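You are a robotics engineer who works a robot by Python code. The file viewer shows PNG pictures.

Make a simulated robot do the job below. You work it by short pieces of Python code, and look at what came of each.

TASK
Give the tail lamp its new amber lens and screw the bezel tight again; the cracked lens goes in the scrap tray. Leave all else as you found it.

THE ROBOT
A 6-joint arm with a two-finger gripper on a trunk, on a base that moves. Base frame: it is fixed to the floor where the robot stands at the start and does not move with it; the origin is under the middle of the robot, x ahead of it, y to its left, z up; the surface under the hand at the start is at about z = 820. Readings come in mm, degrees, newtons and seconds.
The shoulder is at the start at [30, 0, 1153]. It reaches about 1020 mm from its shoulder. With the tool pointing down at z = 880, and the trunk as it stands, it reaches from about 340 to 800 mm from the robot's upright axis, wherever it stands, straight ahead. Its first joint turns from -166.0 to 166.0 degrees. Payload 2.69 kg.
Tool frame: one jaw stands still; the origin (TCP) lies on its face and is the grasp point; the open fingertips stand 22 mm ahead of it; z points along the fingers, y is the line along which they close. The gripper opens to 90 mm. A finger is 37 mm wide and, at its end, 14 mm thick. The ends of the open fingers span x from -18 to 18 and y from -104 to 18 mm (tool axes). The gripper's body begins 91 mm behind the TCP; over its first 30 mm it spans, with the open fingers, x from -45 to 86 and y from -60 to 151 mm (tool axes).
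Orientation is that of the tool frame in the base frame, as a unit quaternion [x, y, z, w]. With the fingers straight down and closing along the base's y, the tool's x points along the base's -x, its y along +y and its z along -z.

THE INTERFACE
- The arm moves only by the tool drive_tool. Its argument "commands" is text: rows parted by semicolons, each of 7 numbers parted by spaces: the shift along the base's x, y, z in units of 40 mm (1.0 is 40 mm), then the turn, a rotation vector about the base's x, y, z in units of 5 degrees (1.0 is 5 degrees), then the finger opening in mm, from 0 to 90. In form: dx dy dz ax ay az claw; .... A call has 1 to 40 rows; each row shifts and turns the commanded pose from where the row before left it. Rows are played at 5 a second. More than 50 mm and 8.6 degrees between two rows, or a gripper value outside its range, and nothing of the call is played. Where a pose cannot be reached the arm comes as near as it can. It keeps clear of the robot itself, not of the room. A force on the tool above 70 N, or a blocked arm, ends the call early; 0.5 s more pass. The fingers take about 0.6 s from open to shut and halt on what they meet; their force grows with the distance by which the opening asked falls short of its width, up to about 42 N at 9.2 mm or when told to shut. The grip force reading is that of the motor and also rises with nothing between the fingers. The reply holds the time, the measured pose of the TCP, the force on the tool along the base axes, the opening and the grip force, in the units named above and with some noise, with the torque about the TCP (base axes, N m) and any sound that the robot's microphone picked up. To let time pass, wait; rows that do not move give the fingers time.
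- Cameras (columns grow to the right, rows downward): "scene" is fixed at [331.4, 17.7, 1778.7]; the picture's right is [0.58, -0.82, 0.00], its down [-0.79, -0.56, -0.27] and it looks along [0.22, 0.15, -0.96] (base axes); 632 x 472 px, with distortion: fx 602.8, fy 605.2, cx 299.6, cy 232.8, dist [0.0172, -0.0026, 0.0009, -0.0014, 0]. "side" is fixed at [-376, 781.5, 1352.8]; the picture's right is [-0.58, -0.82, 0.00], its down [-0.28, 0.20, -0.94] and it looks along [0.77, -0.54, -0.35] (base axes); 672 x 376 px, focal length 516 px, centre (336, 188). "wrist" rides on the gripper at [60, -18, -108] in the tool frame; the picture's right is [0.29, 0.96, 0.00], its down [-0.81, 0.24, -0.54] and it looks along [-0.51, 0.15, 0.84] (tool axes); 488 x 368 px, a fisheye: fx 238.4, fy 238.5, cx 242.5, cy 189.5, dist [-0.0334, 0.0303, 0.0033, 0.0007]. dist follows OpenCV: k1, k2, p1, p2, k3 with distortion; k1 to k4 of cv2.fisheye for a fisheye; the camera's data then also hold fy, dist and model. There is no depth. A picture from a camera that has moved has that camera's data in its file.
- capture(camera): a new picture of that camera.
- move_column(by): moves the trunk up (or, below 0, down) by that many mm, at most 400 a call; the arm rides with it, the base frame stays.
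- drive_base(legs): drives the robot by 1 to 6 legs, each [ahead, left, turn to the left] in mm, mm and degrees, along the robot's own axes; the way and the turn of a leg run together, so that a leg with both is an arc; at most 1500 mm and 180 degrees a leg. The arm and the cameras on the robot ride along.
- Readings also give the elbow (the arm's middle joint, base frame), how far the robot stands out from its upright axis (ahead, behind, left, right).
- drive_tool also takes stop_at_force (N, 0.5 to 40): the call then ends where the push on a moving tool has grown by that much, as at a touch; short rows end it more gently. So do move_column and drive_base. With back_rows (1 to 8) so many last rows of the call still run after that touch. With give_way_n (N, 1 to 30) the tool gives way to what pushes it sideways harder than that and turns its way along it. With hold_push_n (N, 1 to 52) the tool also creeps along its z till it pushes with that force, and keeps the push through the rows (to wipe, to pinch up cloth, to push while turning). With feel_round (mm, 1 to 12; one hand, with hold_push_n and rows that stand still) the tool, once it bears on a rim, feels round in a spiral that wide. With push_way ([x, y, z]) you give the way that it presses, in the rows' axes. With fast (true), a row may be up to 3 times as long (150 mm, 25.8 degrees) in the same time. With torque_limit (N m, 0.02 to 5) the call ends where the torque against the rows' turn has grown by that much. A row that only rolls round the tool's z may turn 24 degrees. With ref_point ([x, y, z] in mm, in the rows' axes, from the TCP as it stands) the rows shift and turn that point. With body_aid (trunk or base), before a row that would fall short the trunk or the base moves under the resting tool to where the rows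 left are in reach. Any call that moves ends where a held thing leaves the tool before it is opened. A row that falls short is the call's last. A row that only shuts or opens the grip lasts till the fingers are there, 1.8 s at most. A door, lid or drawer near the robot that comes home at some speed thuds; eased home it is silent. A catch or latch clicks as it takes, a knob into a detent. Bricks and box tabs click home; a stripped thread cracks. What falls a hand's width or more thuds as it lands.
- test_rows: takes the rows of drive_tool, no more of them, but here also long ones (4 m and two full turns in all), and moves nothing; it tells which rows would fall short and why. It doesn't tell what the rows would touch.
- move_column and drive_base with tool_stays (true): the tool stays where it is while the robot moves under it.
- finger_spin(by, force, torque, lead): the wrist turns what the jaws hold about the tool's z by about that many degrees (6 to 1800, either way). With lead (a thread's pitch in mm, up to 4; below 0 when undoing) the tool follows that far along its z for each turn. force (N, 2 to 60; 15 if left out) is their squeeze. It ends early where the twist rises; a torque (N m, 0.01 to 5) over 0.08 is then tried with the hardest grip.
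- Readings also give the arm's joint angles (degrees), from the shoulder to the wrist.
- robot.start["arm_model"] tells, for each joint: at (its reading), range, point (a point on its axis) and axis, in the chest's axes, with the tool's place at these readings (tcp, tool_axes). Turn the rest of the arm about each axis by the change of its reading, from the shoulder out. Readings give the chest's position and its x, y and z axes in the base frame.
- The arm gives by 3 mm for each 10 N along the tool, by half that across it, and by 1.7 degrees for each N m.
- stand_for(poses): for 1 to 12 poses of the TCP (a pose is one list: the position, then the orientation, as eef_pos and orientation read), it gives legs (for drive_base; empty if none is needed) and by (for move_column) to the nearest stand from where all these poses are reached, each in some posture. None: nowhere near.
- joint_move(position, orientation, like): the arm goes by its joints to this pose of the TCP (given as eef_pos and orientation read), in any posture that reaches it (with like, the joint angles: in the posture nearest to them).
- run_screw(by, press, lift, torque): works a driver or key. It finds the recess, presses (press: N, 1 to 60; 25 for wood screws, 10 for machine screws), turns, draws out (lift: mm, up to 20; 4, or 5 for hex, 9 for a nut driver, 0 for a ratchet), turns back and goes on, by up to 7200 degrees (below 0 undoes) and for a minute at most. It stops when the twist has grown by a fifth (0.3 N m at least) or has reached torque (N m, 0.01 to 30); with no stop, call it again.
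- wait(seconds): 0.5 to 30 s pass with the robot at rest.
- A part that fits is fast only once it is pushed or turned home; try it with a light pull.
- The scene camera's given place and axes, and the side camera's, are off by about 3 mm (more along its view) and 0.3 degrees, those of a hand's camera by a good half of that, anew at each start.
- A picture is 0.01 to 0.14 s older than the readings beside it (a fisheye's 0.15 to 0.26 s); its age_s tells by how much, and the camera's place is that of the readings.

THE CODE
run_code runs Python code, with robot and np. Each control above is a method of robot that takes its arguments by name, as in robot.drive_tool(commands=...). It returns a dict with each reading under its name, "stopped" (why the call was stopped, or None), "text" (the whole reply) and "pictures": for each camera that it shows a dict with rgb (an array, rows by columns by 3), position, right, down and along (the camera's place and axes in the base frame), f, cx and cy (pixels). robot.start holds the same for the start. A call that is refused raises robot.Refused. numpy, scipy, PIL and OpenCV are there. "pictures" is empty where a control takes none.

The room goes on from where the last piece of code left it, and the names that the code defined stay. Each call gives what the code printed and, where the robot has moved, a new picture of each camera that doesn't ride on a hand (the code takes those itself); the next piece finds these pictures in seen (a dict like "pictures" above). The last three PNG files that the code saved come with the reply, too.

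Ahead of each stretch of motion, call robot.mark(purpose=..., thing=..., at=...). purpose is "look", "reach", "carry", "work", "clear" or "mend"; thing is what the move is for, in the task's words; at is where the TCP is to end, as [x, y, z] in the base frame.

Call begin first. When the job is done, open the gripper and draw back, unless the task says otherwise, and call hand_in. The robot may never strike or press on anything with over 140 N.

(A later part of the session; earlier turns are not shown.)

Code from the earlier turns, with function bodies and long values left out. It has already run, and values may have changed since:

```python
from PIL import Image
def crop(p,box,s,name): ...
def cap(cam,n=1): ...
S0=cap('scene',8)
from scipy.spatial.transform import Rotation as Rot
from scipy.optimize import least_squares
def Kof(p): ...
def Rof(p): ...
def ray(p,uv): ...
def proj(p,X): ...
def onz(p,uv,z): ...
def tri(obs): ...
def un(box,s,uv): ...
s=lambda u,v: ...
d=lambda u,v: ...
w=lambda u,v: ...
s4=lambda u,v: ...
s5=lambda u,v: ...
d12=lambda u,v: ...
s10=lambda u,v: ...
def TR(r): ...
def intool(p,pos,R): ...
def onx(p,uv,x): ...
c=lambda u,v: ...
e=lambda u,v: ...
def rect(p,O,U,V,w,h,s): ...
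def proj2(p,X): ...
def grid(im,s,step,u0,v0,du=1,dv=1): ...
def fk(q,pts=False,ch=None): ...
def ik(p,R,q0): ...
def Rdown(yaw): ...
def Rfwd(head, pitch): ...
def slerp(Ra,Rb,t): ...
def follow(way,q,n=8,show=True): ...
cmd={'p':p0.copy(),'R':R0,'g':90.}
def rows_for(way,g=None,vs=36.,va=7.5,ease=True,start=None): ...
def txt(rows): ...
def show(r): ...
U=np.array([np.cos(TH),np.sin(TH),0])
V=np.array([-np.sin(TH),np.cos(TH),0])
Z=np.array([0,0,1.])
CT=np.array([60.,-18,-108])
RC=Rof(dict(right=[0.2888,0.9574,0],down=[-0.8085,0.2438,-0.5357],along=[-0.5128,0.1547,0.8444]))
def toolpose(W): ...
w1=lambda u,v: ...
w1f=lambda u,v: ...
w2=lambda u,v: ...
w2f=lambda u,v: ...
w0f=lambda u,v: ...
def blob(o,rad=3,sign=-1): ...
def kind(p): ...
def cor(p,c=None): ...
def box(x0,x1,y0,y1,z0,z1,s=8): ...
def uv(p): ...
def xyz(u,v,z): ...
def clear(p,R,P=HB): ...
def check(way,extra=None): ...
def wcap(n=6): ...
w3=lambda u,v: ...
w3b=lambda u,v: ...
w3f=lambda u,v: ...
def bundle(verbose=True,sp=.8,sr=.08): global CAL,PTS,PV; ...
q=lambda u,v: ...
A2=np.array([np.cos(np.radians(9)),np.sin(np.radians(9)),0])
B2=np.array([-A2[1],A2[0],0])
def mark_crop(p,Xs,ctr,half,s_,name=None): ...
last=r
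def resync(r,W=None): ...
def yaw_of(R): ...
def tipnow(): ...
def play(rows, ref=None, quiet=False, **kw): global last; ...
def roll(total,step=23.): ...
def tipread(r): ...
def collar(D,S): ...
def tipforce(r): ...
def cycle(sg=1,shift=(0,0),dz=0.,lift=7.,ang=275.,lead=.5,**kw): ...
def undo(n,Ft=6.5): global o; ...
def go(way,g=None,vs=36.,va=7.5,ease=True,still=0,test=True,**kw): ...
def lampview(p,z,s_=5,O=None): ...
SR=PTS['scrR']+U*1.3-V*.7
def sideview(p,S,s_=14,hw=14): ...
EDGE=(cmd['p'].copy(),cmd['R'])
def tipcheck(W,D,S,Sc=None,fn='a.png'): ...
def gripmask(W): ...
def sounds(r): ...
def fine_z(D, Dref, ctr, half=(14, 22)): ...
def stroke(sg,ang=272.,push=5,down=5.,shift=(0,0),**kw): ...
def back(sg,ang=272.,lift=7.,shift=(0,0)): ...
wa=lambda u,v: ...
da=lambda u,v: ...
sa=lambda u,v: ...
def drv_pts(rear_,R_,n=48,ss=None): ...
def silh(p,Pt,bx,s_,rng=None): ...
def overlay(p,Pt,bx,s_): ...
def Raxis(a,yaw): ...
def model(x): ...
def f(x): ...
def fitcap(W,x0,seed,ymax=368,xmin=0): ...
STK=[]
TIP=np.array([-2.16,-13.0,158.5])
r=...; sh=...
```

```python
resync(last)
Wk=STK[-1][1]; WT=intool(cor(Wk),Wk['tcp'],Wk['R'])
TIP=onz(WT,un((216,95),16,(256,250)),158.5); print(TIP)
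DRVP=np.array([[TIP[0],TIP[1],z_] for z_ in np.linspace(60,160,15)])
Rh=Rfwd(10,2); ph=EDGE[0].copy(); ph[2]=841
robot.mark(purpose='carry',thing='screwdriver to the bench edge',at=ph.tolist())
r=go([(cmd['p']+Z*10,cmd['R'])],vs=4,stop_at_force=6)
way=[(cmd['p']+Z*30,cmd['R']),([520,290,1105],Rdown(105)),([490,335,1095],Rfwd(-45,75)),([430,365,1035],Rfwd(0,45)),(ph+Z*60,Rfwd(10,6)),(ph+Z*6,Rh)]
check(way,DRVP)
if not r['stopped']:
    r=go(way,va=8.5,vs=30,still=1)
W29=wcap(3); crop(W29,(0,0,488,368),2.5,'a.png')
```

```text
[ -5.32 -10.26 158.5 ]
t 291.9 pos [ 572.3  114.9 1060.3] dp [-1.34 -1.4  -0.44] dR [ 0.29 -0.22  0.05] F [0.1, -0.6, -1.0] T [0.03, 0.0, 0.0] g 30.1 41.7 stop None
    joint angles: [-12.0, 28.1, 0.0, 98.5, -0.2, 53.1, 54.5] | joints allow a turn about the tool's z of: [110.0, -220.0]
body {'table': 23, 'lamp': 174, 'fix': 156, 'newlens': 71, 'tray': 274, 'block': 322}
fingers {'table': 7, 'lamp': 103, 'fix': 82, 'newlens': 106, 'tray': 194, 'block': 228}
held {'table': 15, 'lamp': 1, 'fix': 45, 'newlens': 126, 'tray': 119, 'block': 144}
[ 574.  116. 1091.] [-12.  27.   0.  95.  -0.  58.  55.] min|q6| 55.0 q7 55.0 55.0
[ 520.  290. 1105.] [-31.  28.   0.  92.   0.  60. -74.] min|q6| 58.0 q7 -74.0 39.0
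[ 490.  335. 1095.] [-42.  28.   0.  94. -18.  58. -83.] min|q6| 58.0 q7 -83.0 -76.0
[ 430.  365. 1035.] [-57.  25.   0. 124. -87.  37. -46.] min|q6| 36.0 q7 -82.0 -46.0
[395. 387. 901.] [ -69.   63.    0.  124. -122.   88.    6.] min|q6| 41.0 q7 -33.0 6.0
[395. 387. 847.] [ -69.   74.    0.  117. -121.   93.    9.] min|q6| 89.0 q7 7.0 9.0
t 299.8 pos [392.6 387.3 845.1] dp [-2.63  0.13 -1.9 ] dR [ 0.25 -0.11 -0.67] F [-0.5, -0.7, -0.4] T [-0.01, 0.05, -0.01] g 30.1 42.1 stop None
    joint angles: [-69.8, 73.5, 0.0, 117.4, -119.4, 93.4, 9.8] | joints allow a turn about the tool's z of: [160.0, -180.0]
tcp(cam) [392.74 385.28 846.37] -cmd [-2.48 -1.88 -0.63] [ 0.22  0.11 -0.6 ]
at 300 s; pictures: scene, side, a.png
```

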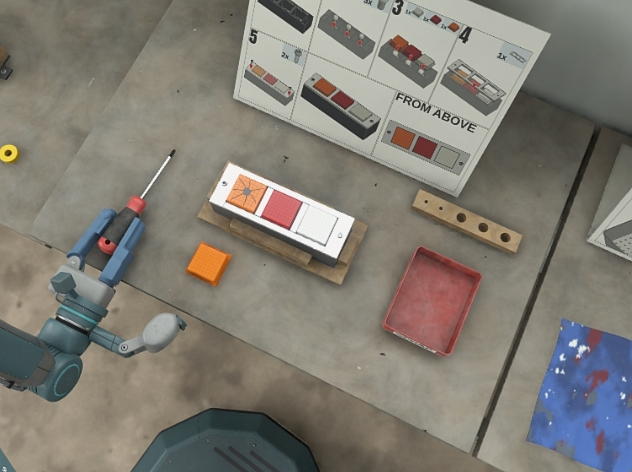

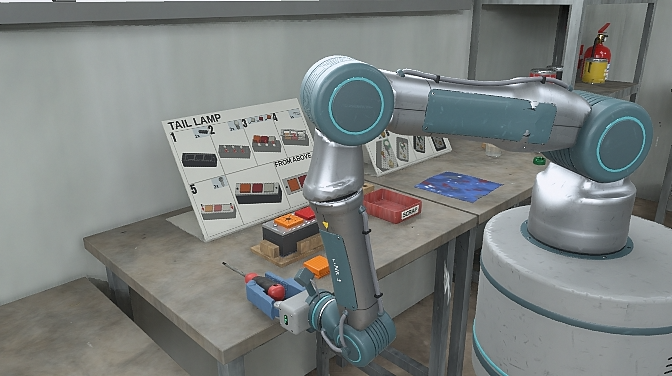

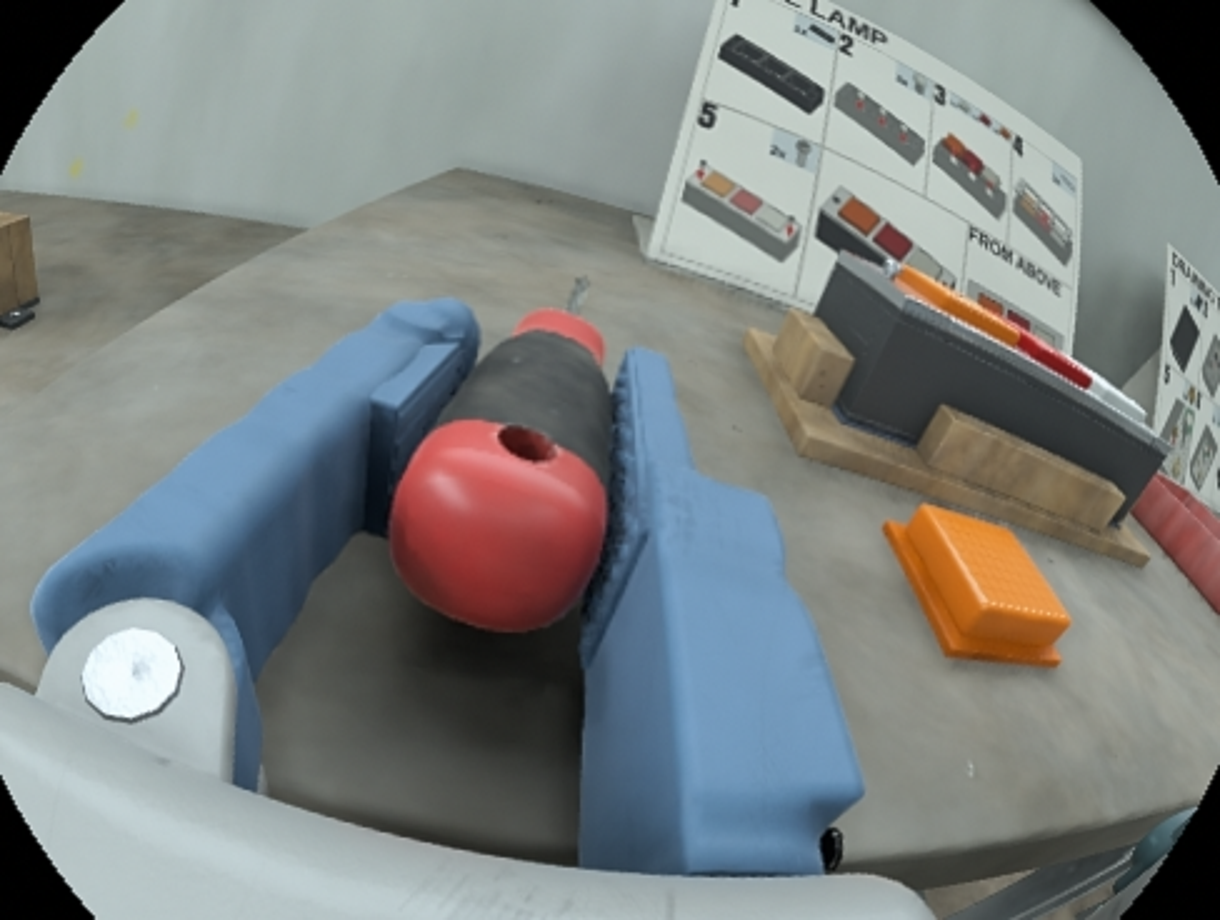

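```python
resync(last,W29)
r=go([(cmd['p']-Z*9,cmd['R'])],vs=1.5,ease=False,stop_at_force=2.5)
resync(r)
robot.mark(purpose='clear',thing='screwdriver',at=(cmd['p']-A2*30+Z*50).tolist())
r=go([(cmd['p']+Z*.7,cmd['R'])],g=46,still=2)
W30=wcap(3); crop(W30,(0,0,488,368),2.5,'a.png')
```

```text
t 301.6 pos [394.  387.7 838.1] dp [1.33 1.41 1.37] dR [-0.08  0.05  0.05] F [0.9, 0.4, -1.1] T [-0.01, 0.03, -0.03] g 30.1 41.9 stop stopped in row 6: the force on the tool changed by as much as was asked; the commanded pose now lies on the row's line, as far along as the tool got
    joint angles: [-69.7, 74.4, 0.0, 116.4, -119.5, 93.4, 9.7] | joints allow a turn about the tool's z of: [160.0, -180.0] | stopped in row 6: the force on the tool changed by as much as was asked; the commanded pose now lies on the row's line, as far along as the tool got
t 302.6 pos [395.8 387.  840.3] dp [ 1.61 -0.72  0.72] dR [-0.13  0.1  -0.17] F [1.0, 0.3, -0.2] T [0.02, -0.03, -0.01] g 45.9 0.1 stop None
    mean force: [-0.09, 0.18, 0.01] | joint angles: [-69.5, 74.3, 0.0, 116.6, -119.7, 93.4, 9.7] | joints allow a turn about the tool's z of: [160.0, -180.0]
tcp(cam) [394.32 387.67 839.74] -cmd [ 0.13 -0.05  0.16] [-0.08  0.02 -0.04]
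at 303 s; pictures: scene, side, a.png
```

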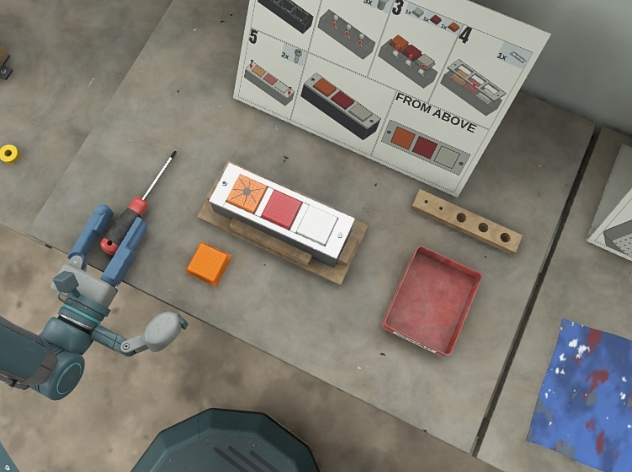

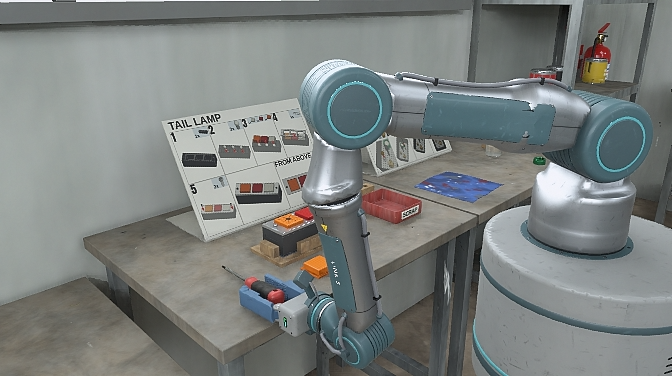

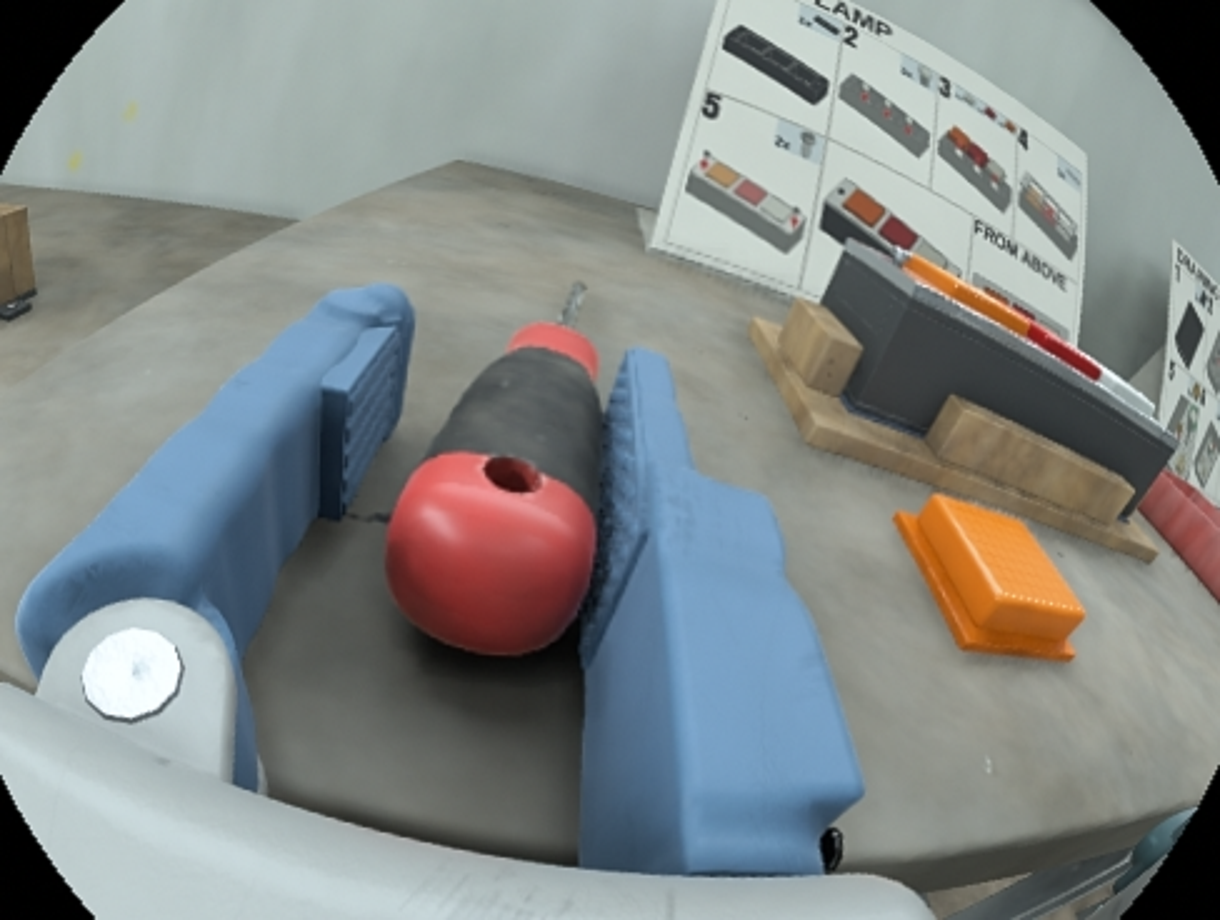

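```python
S30=cap('scene',8)
Image.fromarray(np.vstack([lampview(S0,888.4),lampview(S30,888.4)])).save('a.png')
EDGE2=(cmd['p'].copy(),cmd['R'])
def Rlamp(head,tilt):   # fixed jaw toward the robot, fingertips tilted toward it
    v_=np.array([-np.sin(np.radians(head)),np.cos(np.radians(head)),0]); return Rot.from_rotvec(v_*np.radians(tilt))*Rdown(head+90)
Rb=Rlamp(9.9,9); print(Rb.apply([0,0,1]),Rb.apply([0,1,0]))
pb=xyz(541.5,104.3,888.4)-Rb.apply([0,0,10])
preb=pb+Z*32-U*5
way=[(cmd['p']-B2*4+Z*2,cmd['R']),(cmd['p']-B2*4+Z*50,cmd['R']),([430,340,950],Rfwd(0,45)),([500,200,965],Rfwd(-50,85)),(preb+Z*10,Rb),(preb,Rb)]
check(way)
robot.mark(purpose='reach',thing='bezel',at=pb.tolist())
r=go(way[:1],vs=4)
r=go([way[1]+(46,)]+[w_+(80,) for w_ in way[2:]],va=8.5,vs=30,still=3)
W31=wcap(6); D31=cap('side',4); crop(W31,(0,0,488,368),2.5,'b.png')
Image.fromarray(lampview(W31,888.4)).save('c.png')
```

```text
[-0.15 -0.03 -0.99] [-0.97 -0.17  0.16]
body {'table': 24, 'lamp': 110, 'fix': 154, 'newlens': 73, 'tray': 199, 'block': 215}
fingers {'table': 0, 'lamp': 0, 'fix': 42, 'newlens': 75, 'tray': 195, 'block': 182}
[395. 384. 842.] [ -69.   74.    0.  117. -120.   93.   10.] min|q6| 93.0 q7 9.0 10.0
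[395. 384. 890.] [ -69.   67.    0.  122. -120.   93.    8.] min|q6| 93.0 q7 8.0 9.0
[430. 340. 950.] [ -56.   35.    0.  128. -107.   37.  -24.] min|q6| 37.0 q7 -24.0 7.0
[500. 200. 965.] [-25.  32.   0. 111.  -8.  36. -98.] min|q6| 25.0 q7 -98.0 -29.0
[513. 193. 940.] [-21.  40.   0. 101.   2.  48. -81.] min|q6| 38.0 q7 -96.0 -81.0
[513. 193. 930.] [-21.  41.   0. 101.   2.  47. -81.] min|q6| 47.0 q7 -81.0 -81.0
t 303.4 pos [395.6 382.9 841.7] dp [ 0.79 -0.87  0.12] dR [-0.12  0.1   0.15] F [0.1, 0.2, -0.3] T [0.02, 0.01, 0.0] g 45.9 0.0 stop None
    joint angles: [-69.1, 74.0, 0.0, 117.4, -120.1, 93.7, 10.1] | joints allow a turn about the tool's z of: [160.0, -180.0]
t 308.1 pos [515.1 193.9 930.2] dp [ 2.3   0.43 -0.08] dR [ 0.02 -0.37  0.27] F [-0.1, 0.4, 0.2] T [0.03, -0.02, 0.0] g 79.7 0.1 stop None
    mean force: [-0.22, -0.09, -0.22] | joint angles: [-21.0, 40.0, 0.0, 101.9, 2.2, 46.4, -80.7] | joints allow a turn about the tool's z of: [250.0, -90.0]
tcp(cam) [513.7  193.97 931.26] -cmd [0.9  0.5  0.98] [ 0.15 -0.3   0.07]
at 308 s; pictures: scene, side, a.png, b.png, c.png
```

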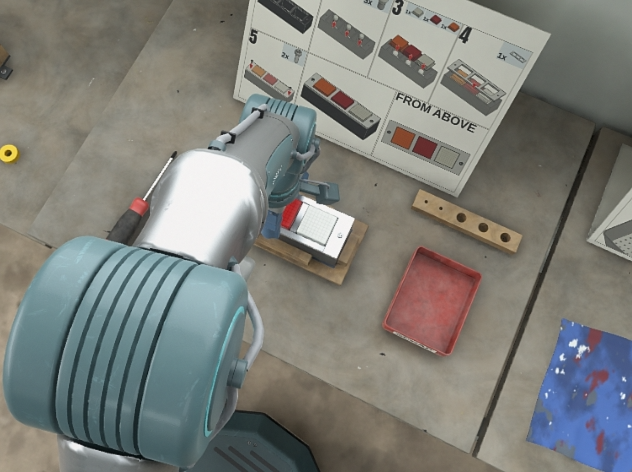

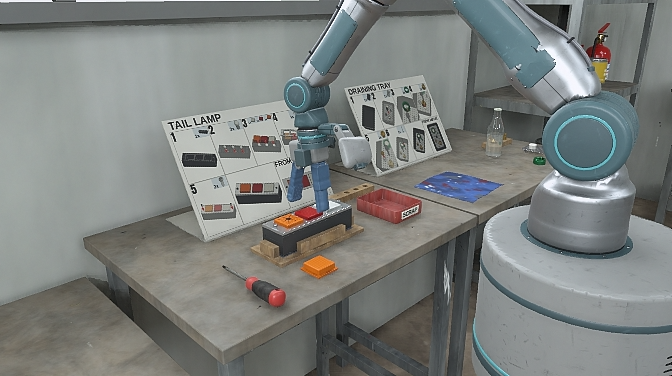

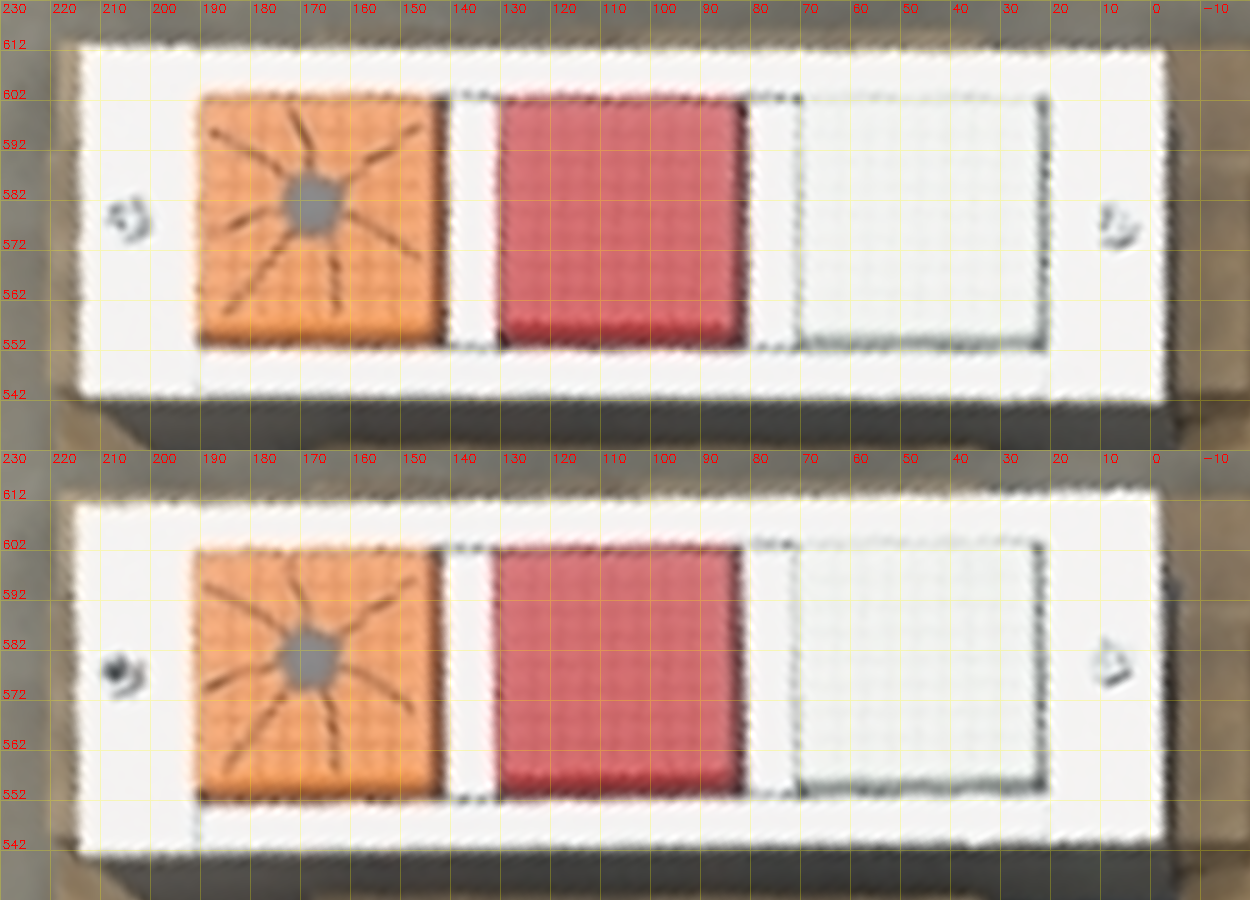

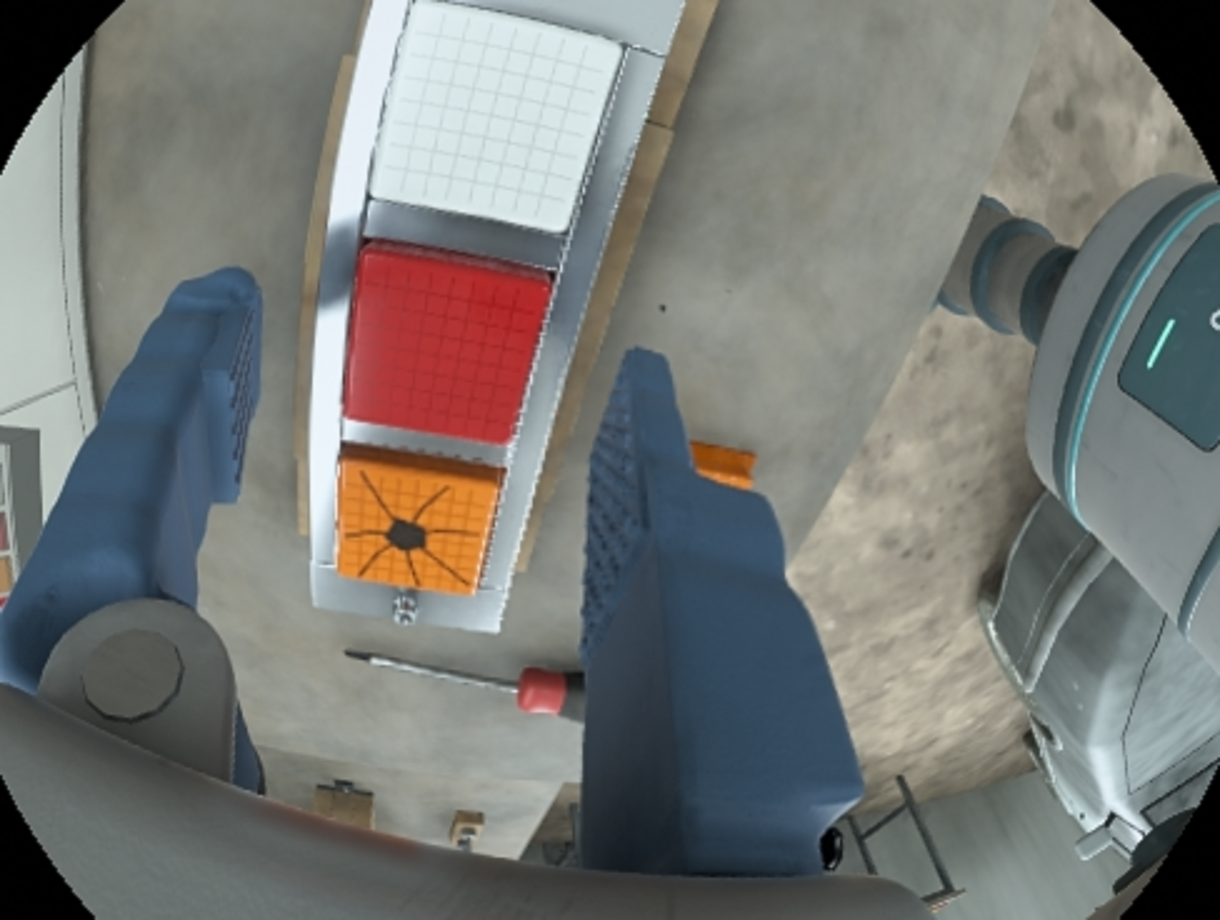

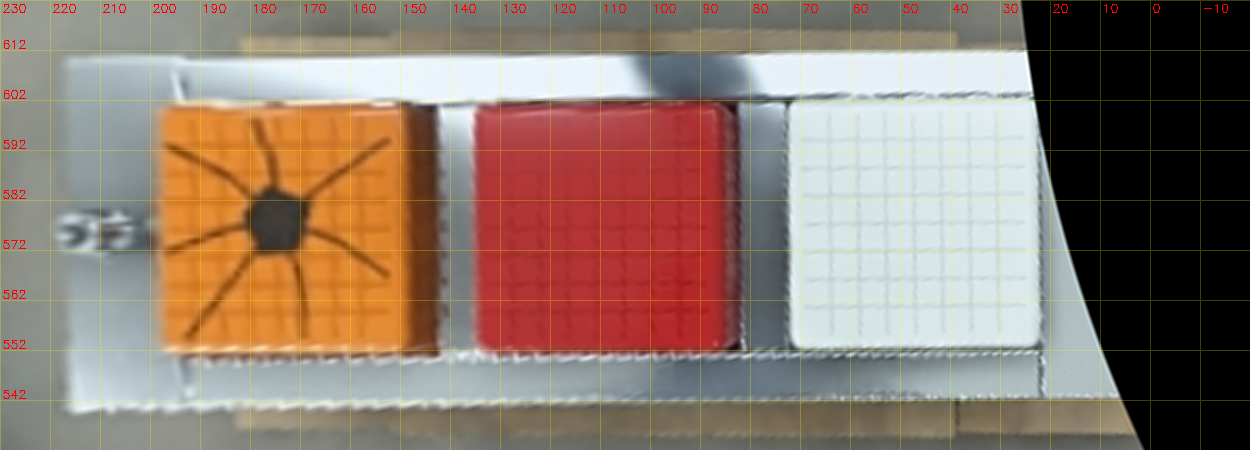

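```python
cmd['p']=cmd['p']+[1.2,.2,.4]; cmd['R']=Rot.from_rotvec(np.radians([.05,-.25,.15]))*cmd['R']
LH=10.4; Rb=Rlamp(LH,9.3)
pb=xyz(541.3,106.3,889)-Rb.apply([0,0,9])
r=go([(pb-U*4.5,Rb)],vs=12)
r=go([(pb,Rb)],vs=2,ease=False,still=2)
W32=wcap(4)
r=go([(pb,Rb)],g=63,still=3)
W33=wcap(6); D33=cap('side',4); crop(W33,(0,0,488,368),2.5,'a.png')
crop(D33,(255,160,365,260),9,'b.png')
```

```text
t 309.4 pos [514.5 195.  897.6] dp [ 1.85 -0.49 -0.28] dR [-0.16  0.3  -0.05] F [0.3, 0.0, 0.6] T [-0.04, 0.02, 0.0] g 79.7 0.1 stop None
    joint angles: [-21.2, 43.6, 0.0, 101.4, 2.4, 44.2, -81.1] | joints allow a turn about the tool's z of: [250.0, -90.0]
t 310.5 pos [518.2 195.  895.8] dp [ 1.12 -1.25 -2.08] dR [-0.16  0.3  -0.05] F [-0.8, 0.4, -0.3] T [0.02, 0.01, -0.01] g 79.7 0.1 stop None
    mean force: [-0.08, -0.14, 0.02] | joint angles: [-21.1, 44.2, 0.0, 100.3, 2.3, 44.6, -81.1] | joints allow a turn about the tool's z of: [250.0, -90.0]
tcp(cam) [517.89 195.25 899.12] -cmd [ 0.81 -1.    1.24] [-0.2   0.22 -0.06]
t 311.9 pos [520.2 195.  898. ] dp [ 3.12 -1.25  0.12] dR [-0.14  0.13  0.03] F [2.6, 0.4, 0.4] T [-0.02, -0.02, -0.08] g 69.2 27.8 stop None
    mean force: [2.22, 0.42, 0.15] | joint angles: [-21.1, 44.2, 0.0, 100.2, 2.3, 44.7, -80.9] | joints allow a turn about the tool's z of: [250.0, -90.0]
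tcp(cam) [518.93 195.85 897.97] -cmd [ 1.85 -0.4   0.09] [-0.16  0.11 -0.22]
at 312 s; pictures: scene, side, a.png, b.png
```

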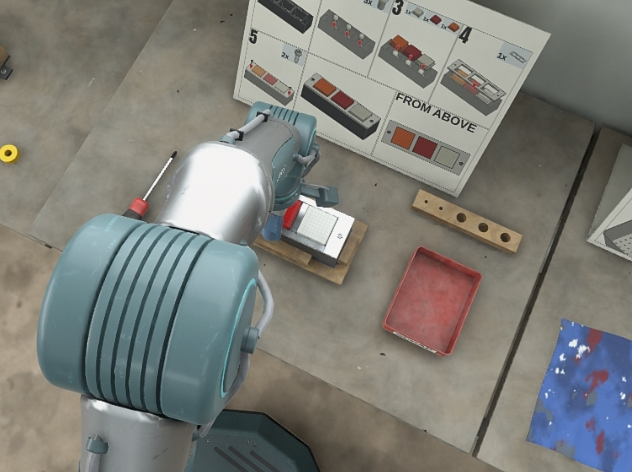

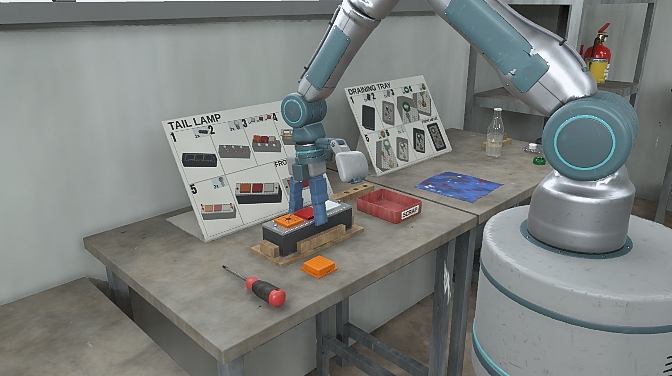

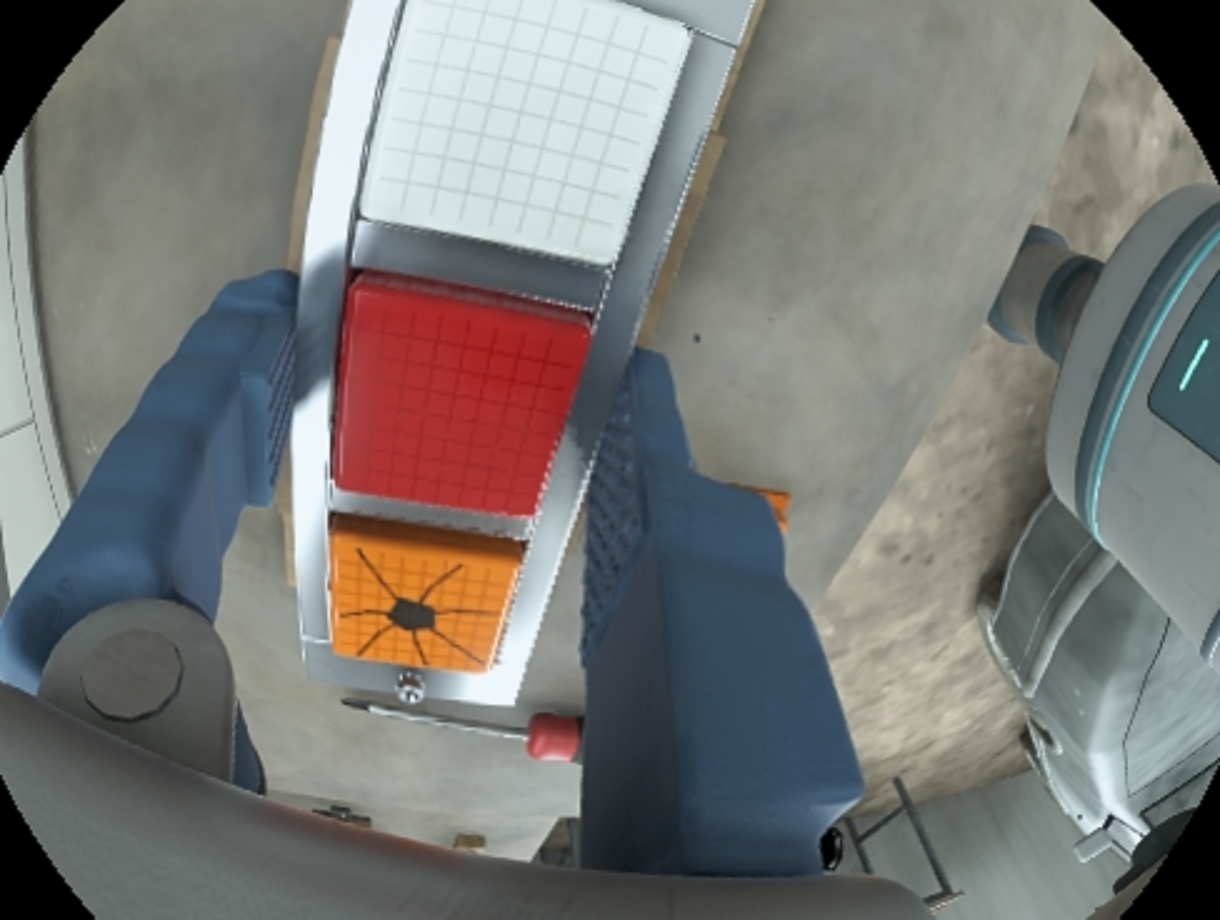

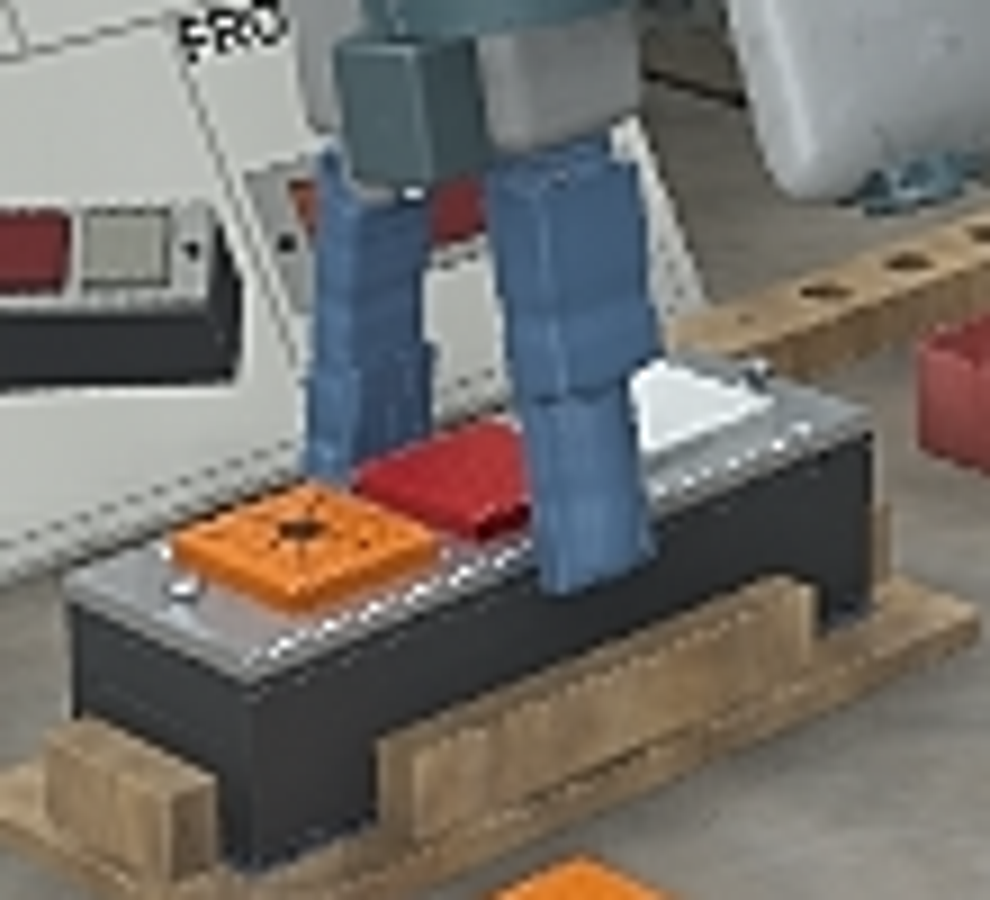

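```python
robot.mark(purpose='carry',thing='bezel with its screws',at=xyz(672,-197,853).tolist())
r=go([(pb+U*.7,Rb)],ease=False)
PB=(cmd['p'].copy(),cmd['R'])
r=go([(cmd['p']+Z*7,Rb)],vs=1.4,ease=False,stop_at_force=5,still=3)
W34=wcap(6); D34=cap('side',4); crop(W34,(0,0,488,368),2.5,'a.png')
crop(D34,(255,160,365,260),9,'b.png')
```

```text
t 312.2 pos [520.2 195.  898. ] dp [ 2.43 -1.36  0.12] dR [-0.14  0.13  0.03] F [2.8, 0.0, 0.1] T [0.03, 0.01, -0.04] g 69.2 27.8 stop None
    joint angles: [-21.1, 44.2, 0.0, 100.2, 2.3, 44.7, -80.9] | joints allow a turn about the tool's z of: [250.0, -90.0]
t 314.0 pos [519.  195.8 903.3] dp [ 1.23 -0.56 -1.58] dR [-0.05  0.47 -0.47] F [-0.5, 1.9, -4.1] T [0.1, 0.16, -0.34] g 69.2 27.6 stop None
    mean force: [0.34, 1.62, -4.12] | joint angles: [-20.9, 43.7, 0.0, 100.1, 2.7, 45.7, -81.0] | joints allow a turn about the tool's z of: [250.0, -90.0]
tcp(cam) [519.33 196.66 904.21] -cmd [ 1.56  0.3  -0.67] [-0.02  0.51 -0.56]
at 314 s; pictures: scene, side, a.png, b.png
```

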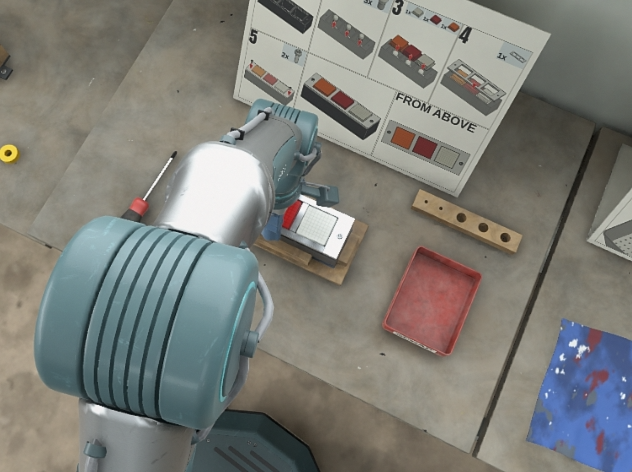

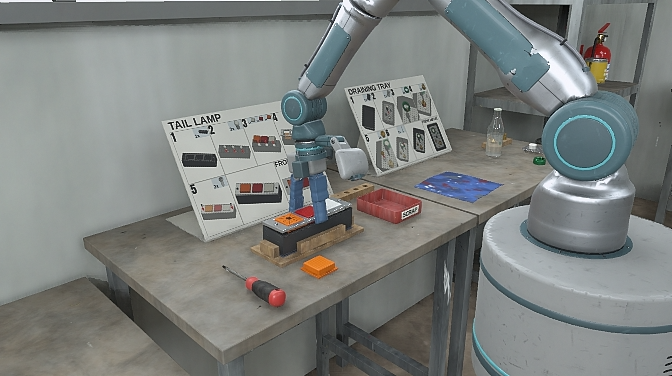

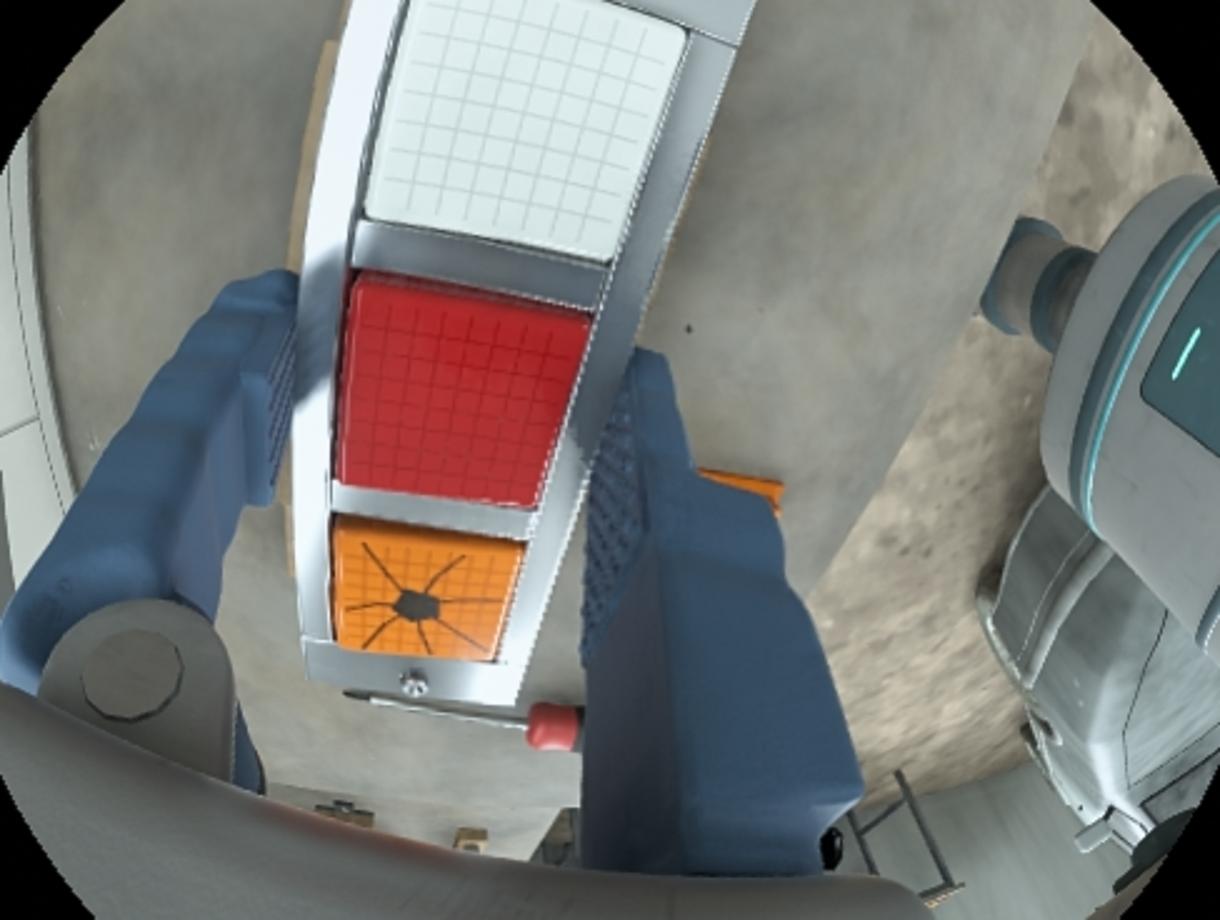

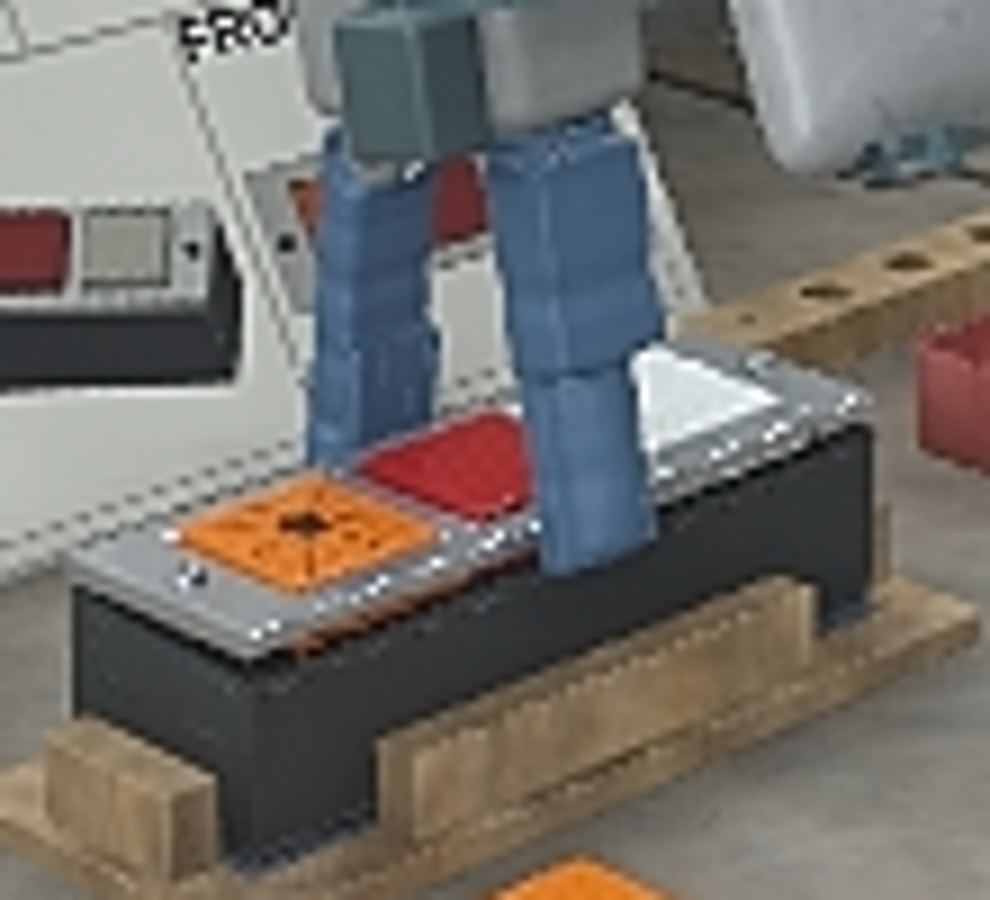

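```python
def zc(p,bx,s_): return np.array(Image.fromarray(p['rgb']).crop(bx).resize((int((bx[2]-bx[0])*s_),int((bx[3]-bx[1])*s_)),Image.BICUBIC))
g_=lambda im:(255*(im/255.)**.6).astype(np.uint8)
Image.fromarray(np.vstack([np.hstack([grid(g_(zc(D,(258,208,303,260),14)),14,5,258,208),grid(g_(zc(D,(315,188,360,240),14)),14,5,315,188)]) for D in (D33,D34)])).save('a.png')
Image.fromarray(np.hstack([zc(W,(135,250,195,295),11) for W in (W33,W34)])).save('b.png')
```

```text
at 314 s; pictures: a.png, b.png
```

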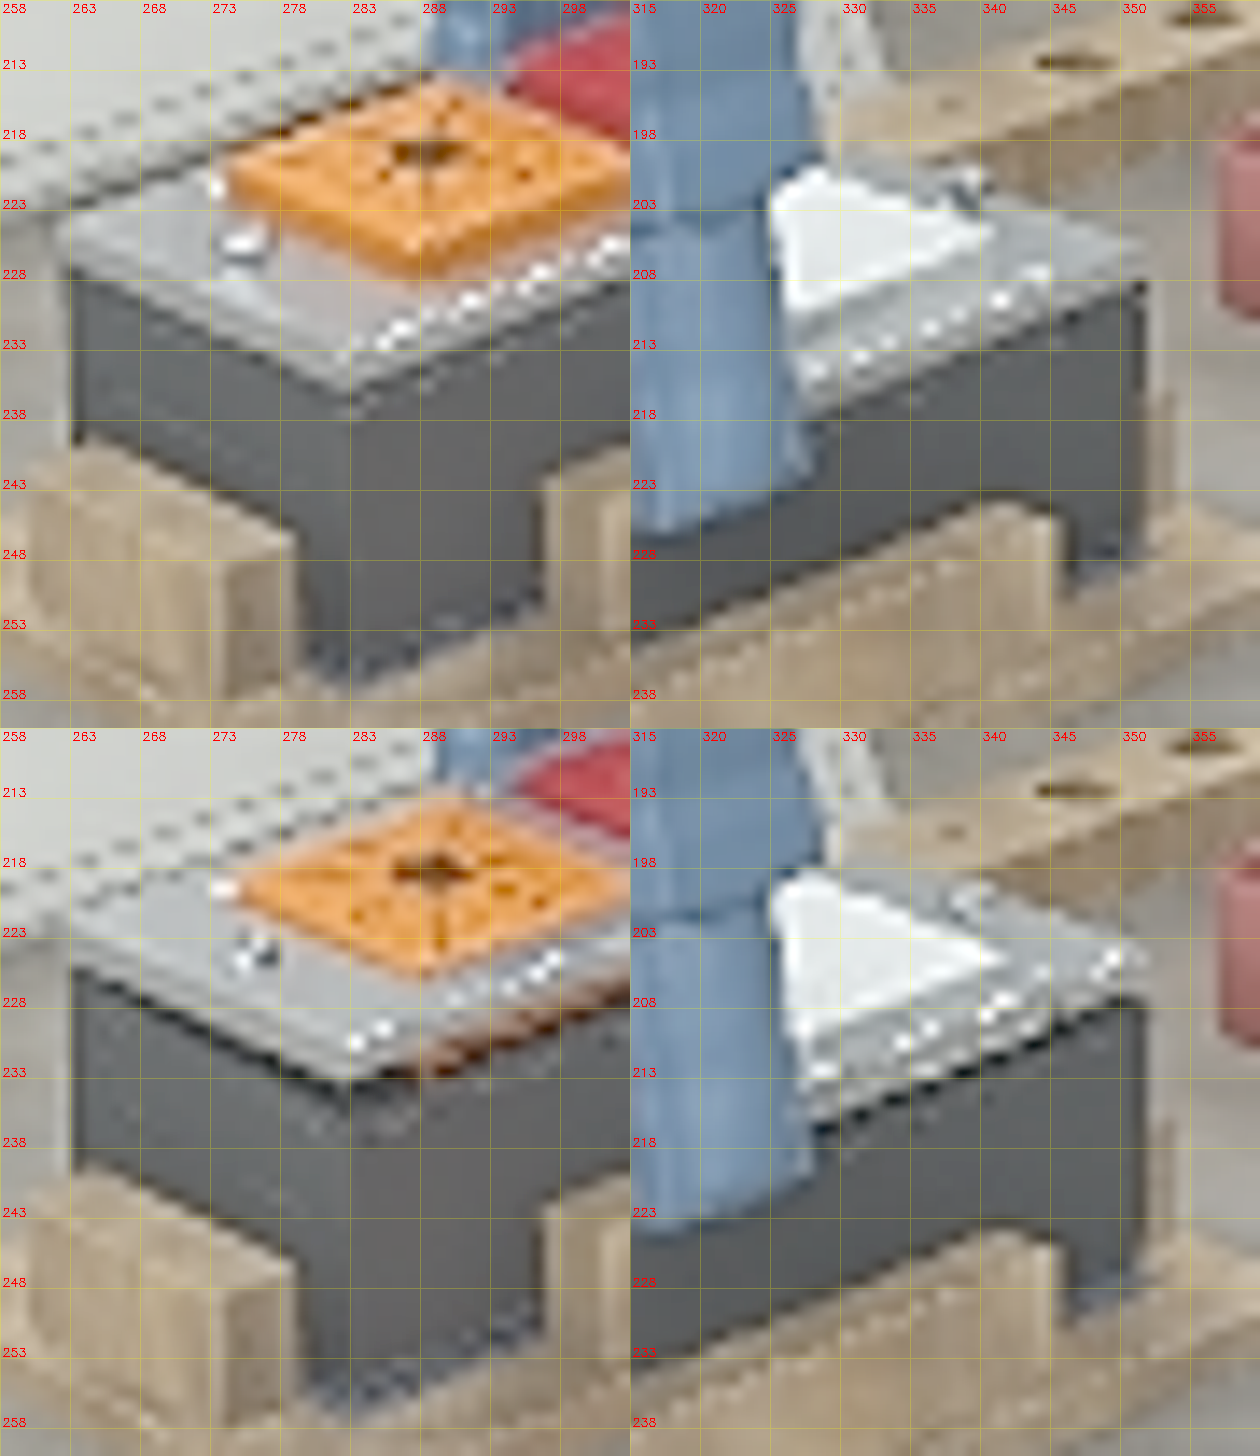

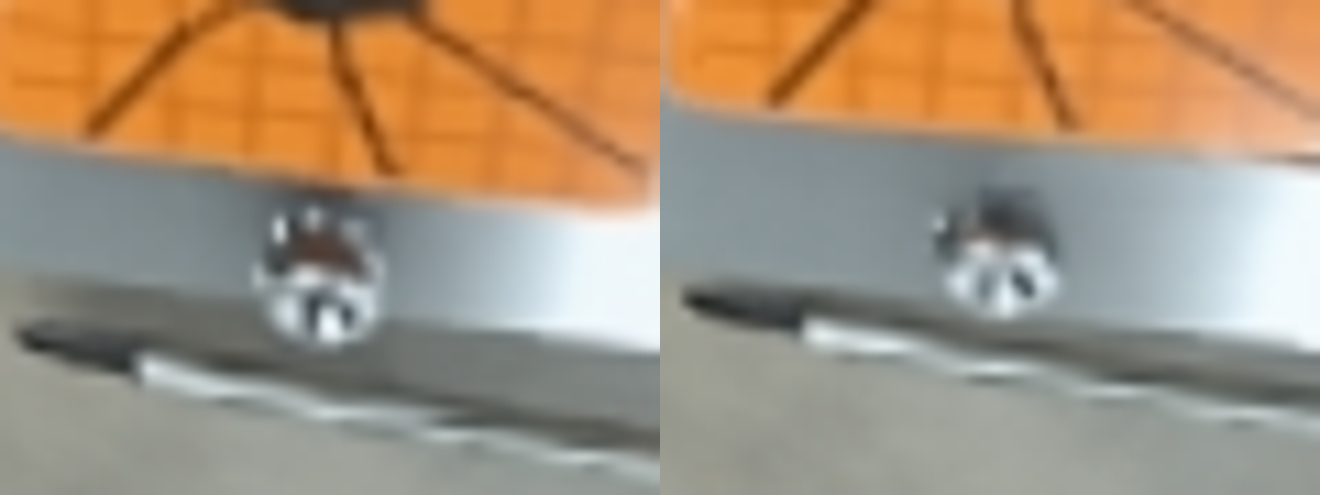

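```python
from scipy.ndimage import map_coordinates, gaussian_filter
def setpose(W,p,R):
    q=dict(W); q['position']=p+R.apply(CT); M=RC@R.as_matrix().T; q['right'],q['down'],q['along']=M; q['tcp']=p; q['R']=R; return q
def hp(W,s1=.8,s2=5):
    g=np.log(np.mean(W['ims'],0).mean(2)+10); return gaussian_filter(g,s1)-gaussian_filter(g,s2)
def samp(g,q_): return map_coordinates(g,[q_[:,1],q_[:,0]],order=1,mode='nearest')
def align(Wa,Wb,X,x0,free=range(6),s1=.8):
    c0=X.mean(0); ga,gb=hp(Wa,s1),hp(Wb,s1); a=samp(ga,proj(cor(Wa),X)); cb=cor(Wb); x0=np.array(x0,float); free=list(free)
    def f(y):
        x=x0.copy(); x[free]=y-100
        return samp(gb,proj(cb,Rot.from_rotvec(np.radians(x[3]*U+x[4]*V+x[5]*Z)).apply(X-c0)+c0+xyz(*x[:3])))-a
    so=least_squares(f,x0[free]+100,diff_step=3e-4,loss='soft_l1',f_scale=.03); x0[free]=so.x-100; return x0,round(float(np.std(so.fun)/np.std(a)),2)
def patch(u0,u1,v0,v1,z,s_=.6):
    uu,vv=np.meshgrid(np.arange(u0,u1,s_),np.arange(v0,v1,s_)); return uu.reshape(-1,1)*U+vv.reshape(-1,1)*V+z*Z
Wb=setpose(W34,W33['tcp'],W33['R'])   # motion relative to the hand
for n,v_ in (('white',48),('red',107),('amber',168)):
    print(n,align(W33,Wb,patch(557,596,v_-19,v_+19,897),[-.5,0,-4,0,0,0]))
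print('table',align(W33,Wb,np.vstack([patch(400,500,-20,120,821,1),patch(680,735,0,150,821,1)]),[0,0,-6,0,0,0]))
Image.fromarray(np.vstack([lampview(W33,889),lampview(Wb,889)])).save('a.png')
```

```text
white (array([-0.62,  0.  , -2.47, -0.12, -3.32,  0.31]), 0.16)
red (array([-0.35, -0.11, -3.06, -2.96, -3.23,  0.15]), 0.55)
amber (array([-1.04,  0.26, -3.86, -0.61, -2.83,  0.31]), 0.26)
table (array([ 1.32, -0.93, -4.75,  0.02, -0.93,  0.24]), 0.05)
at 314 s; pictures: a.png
```

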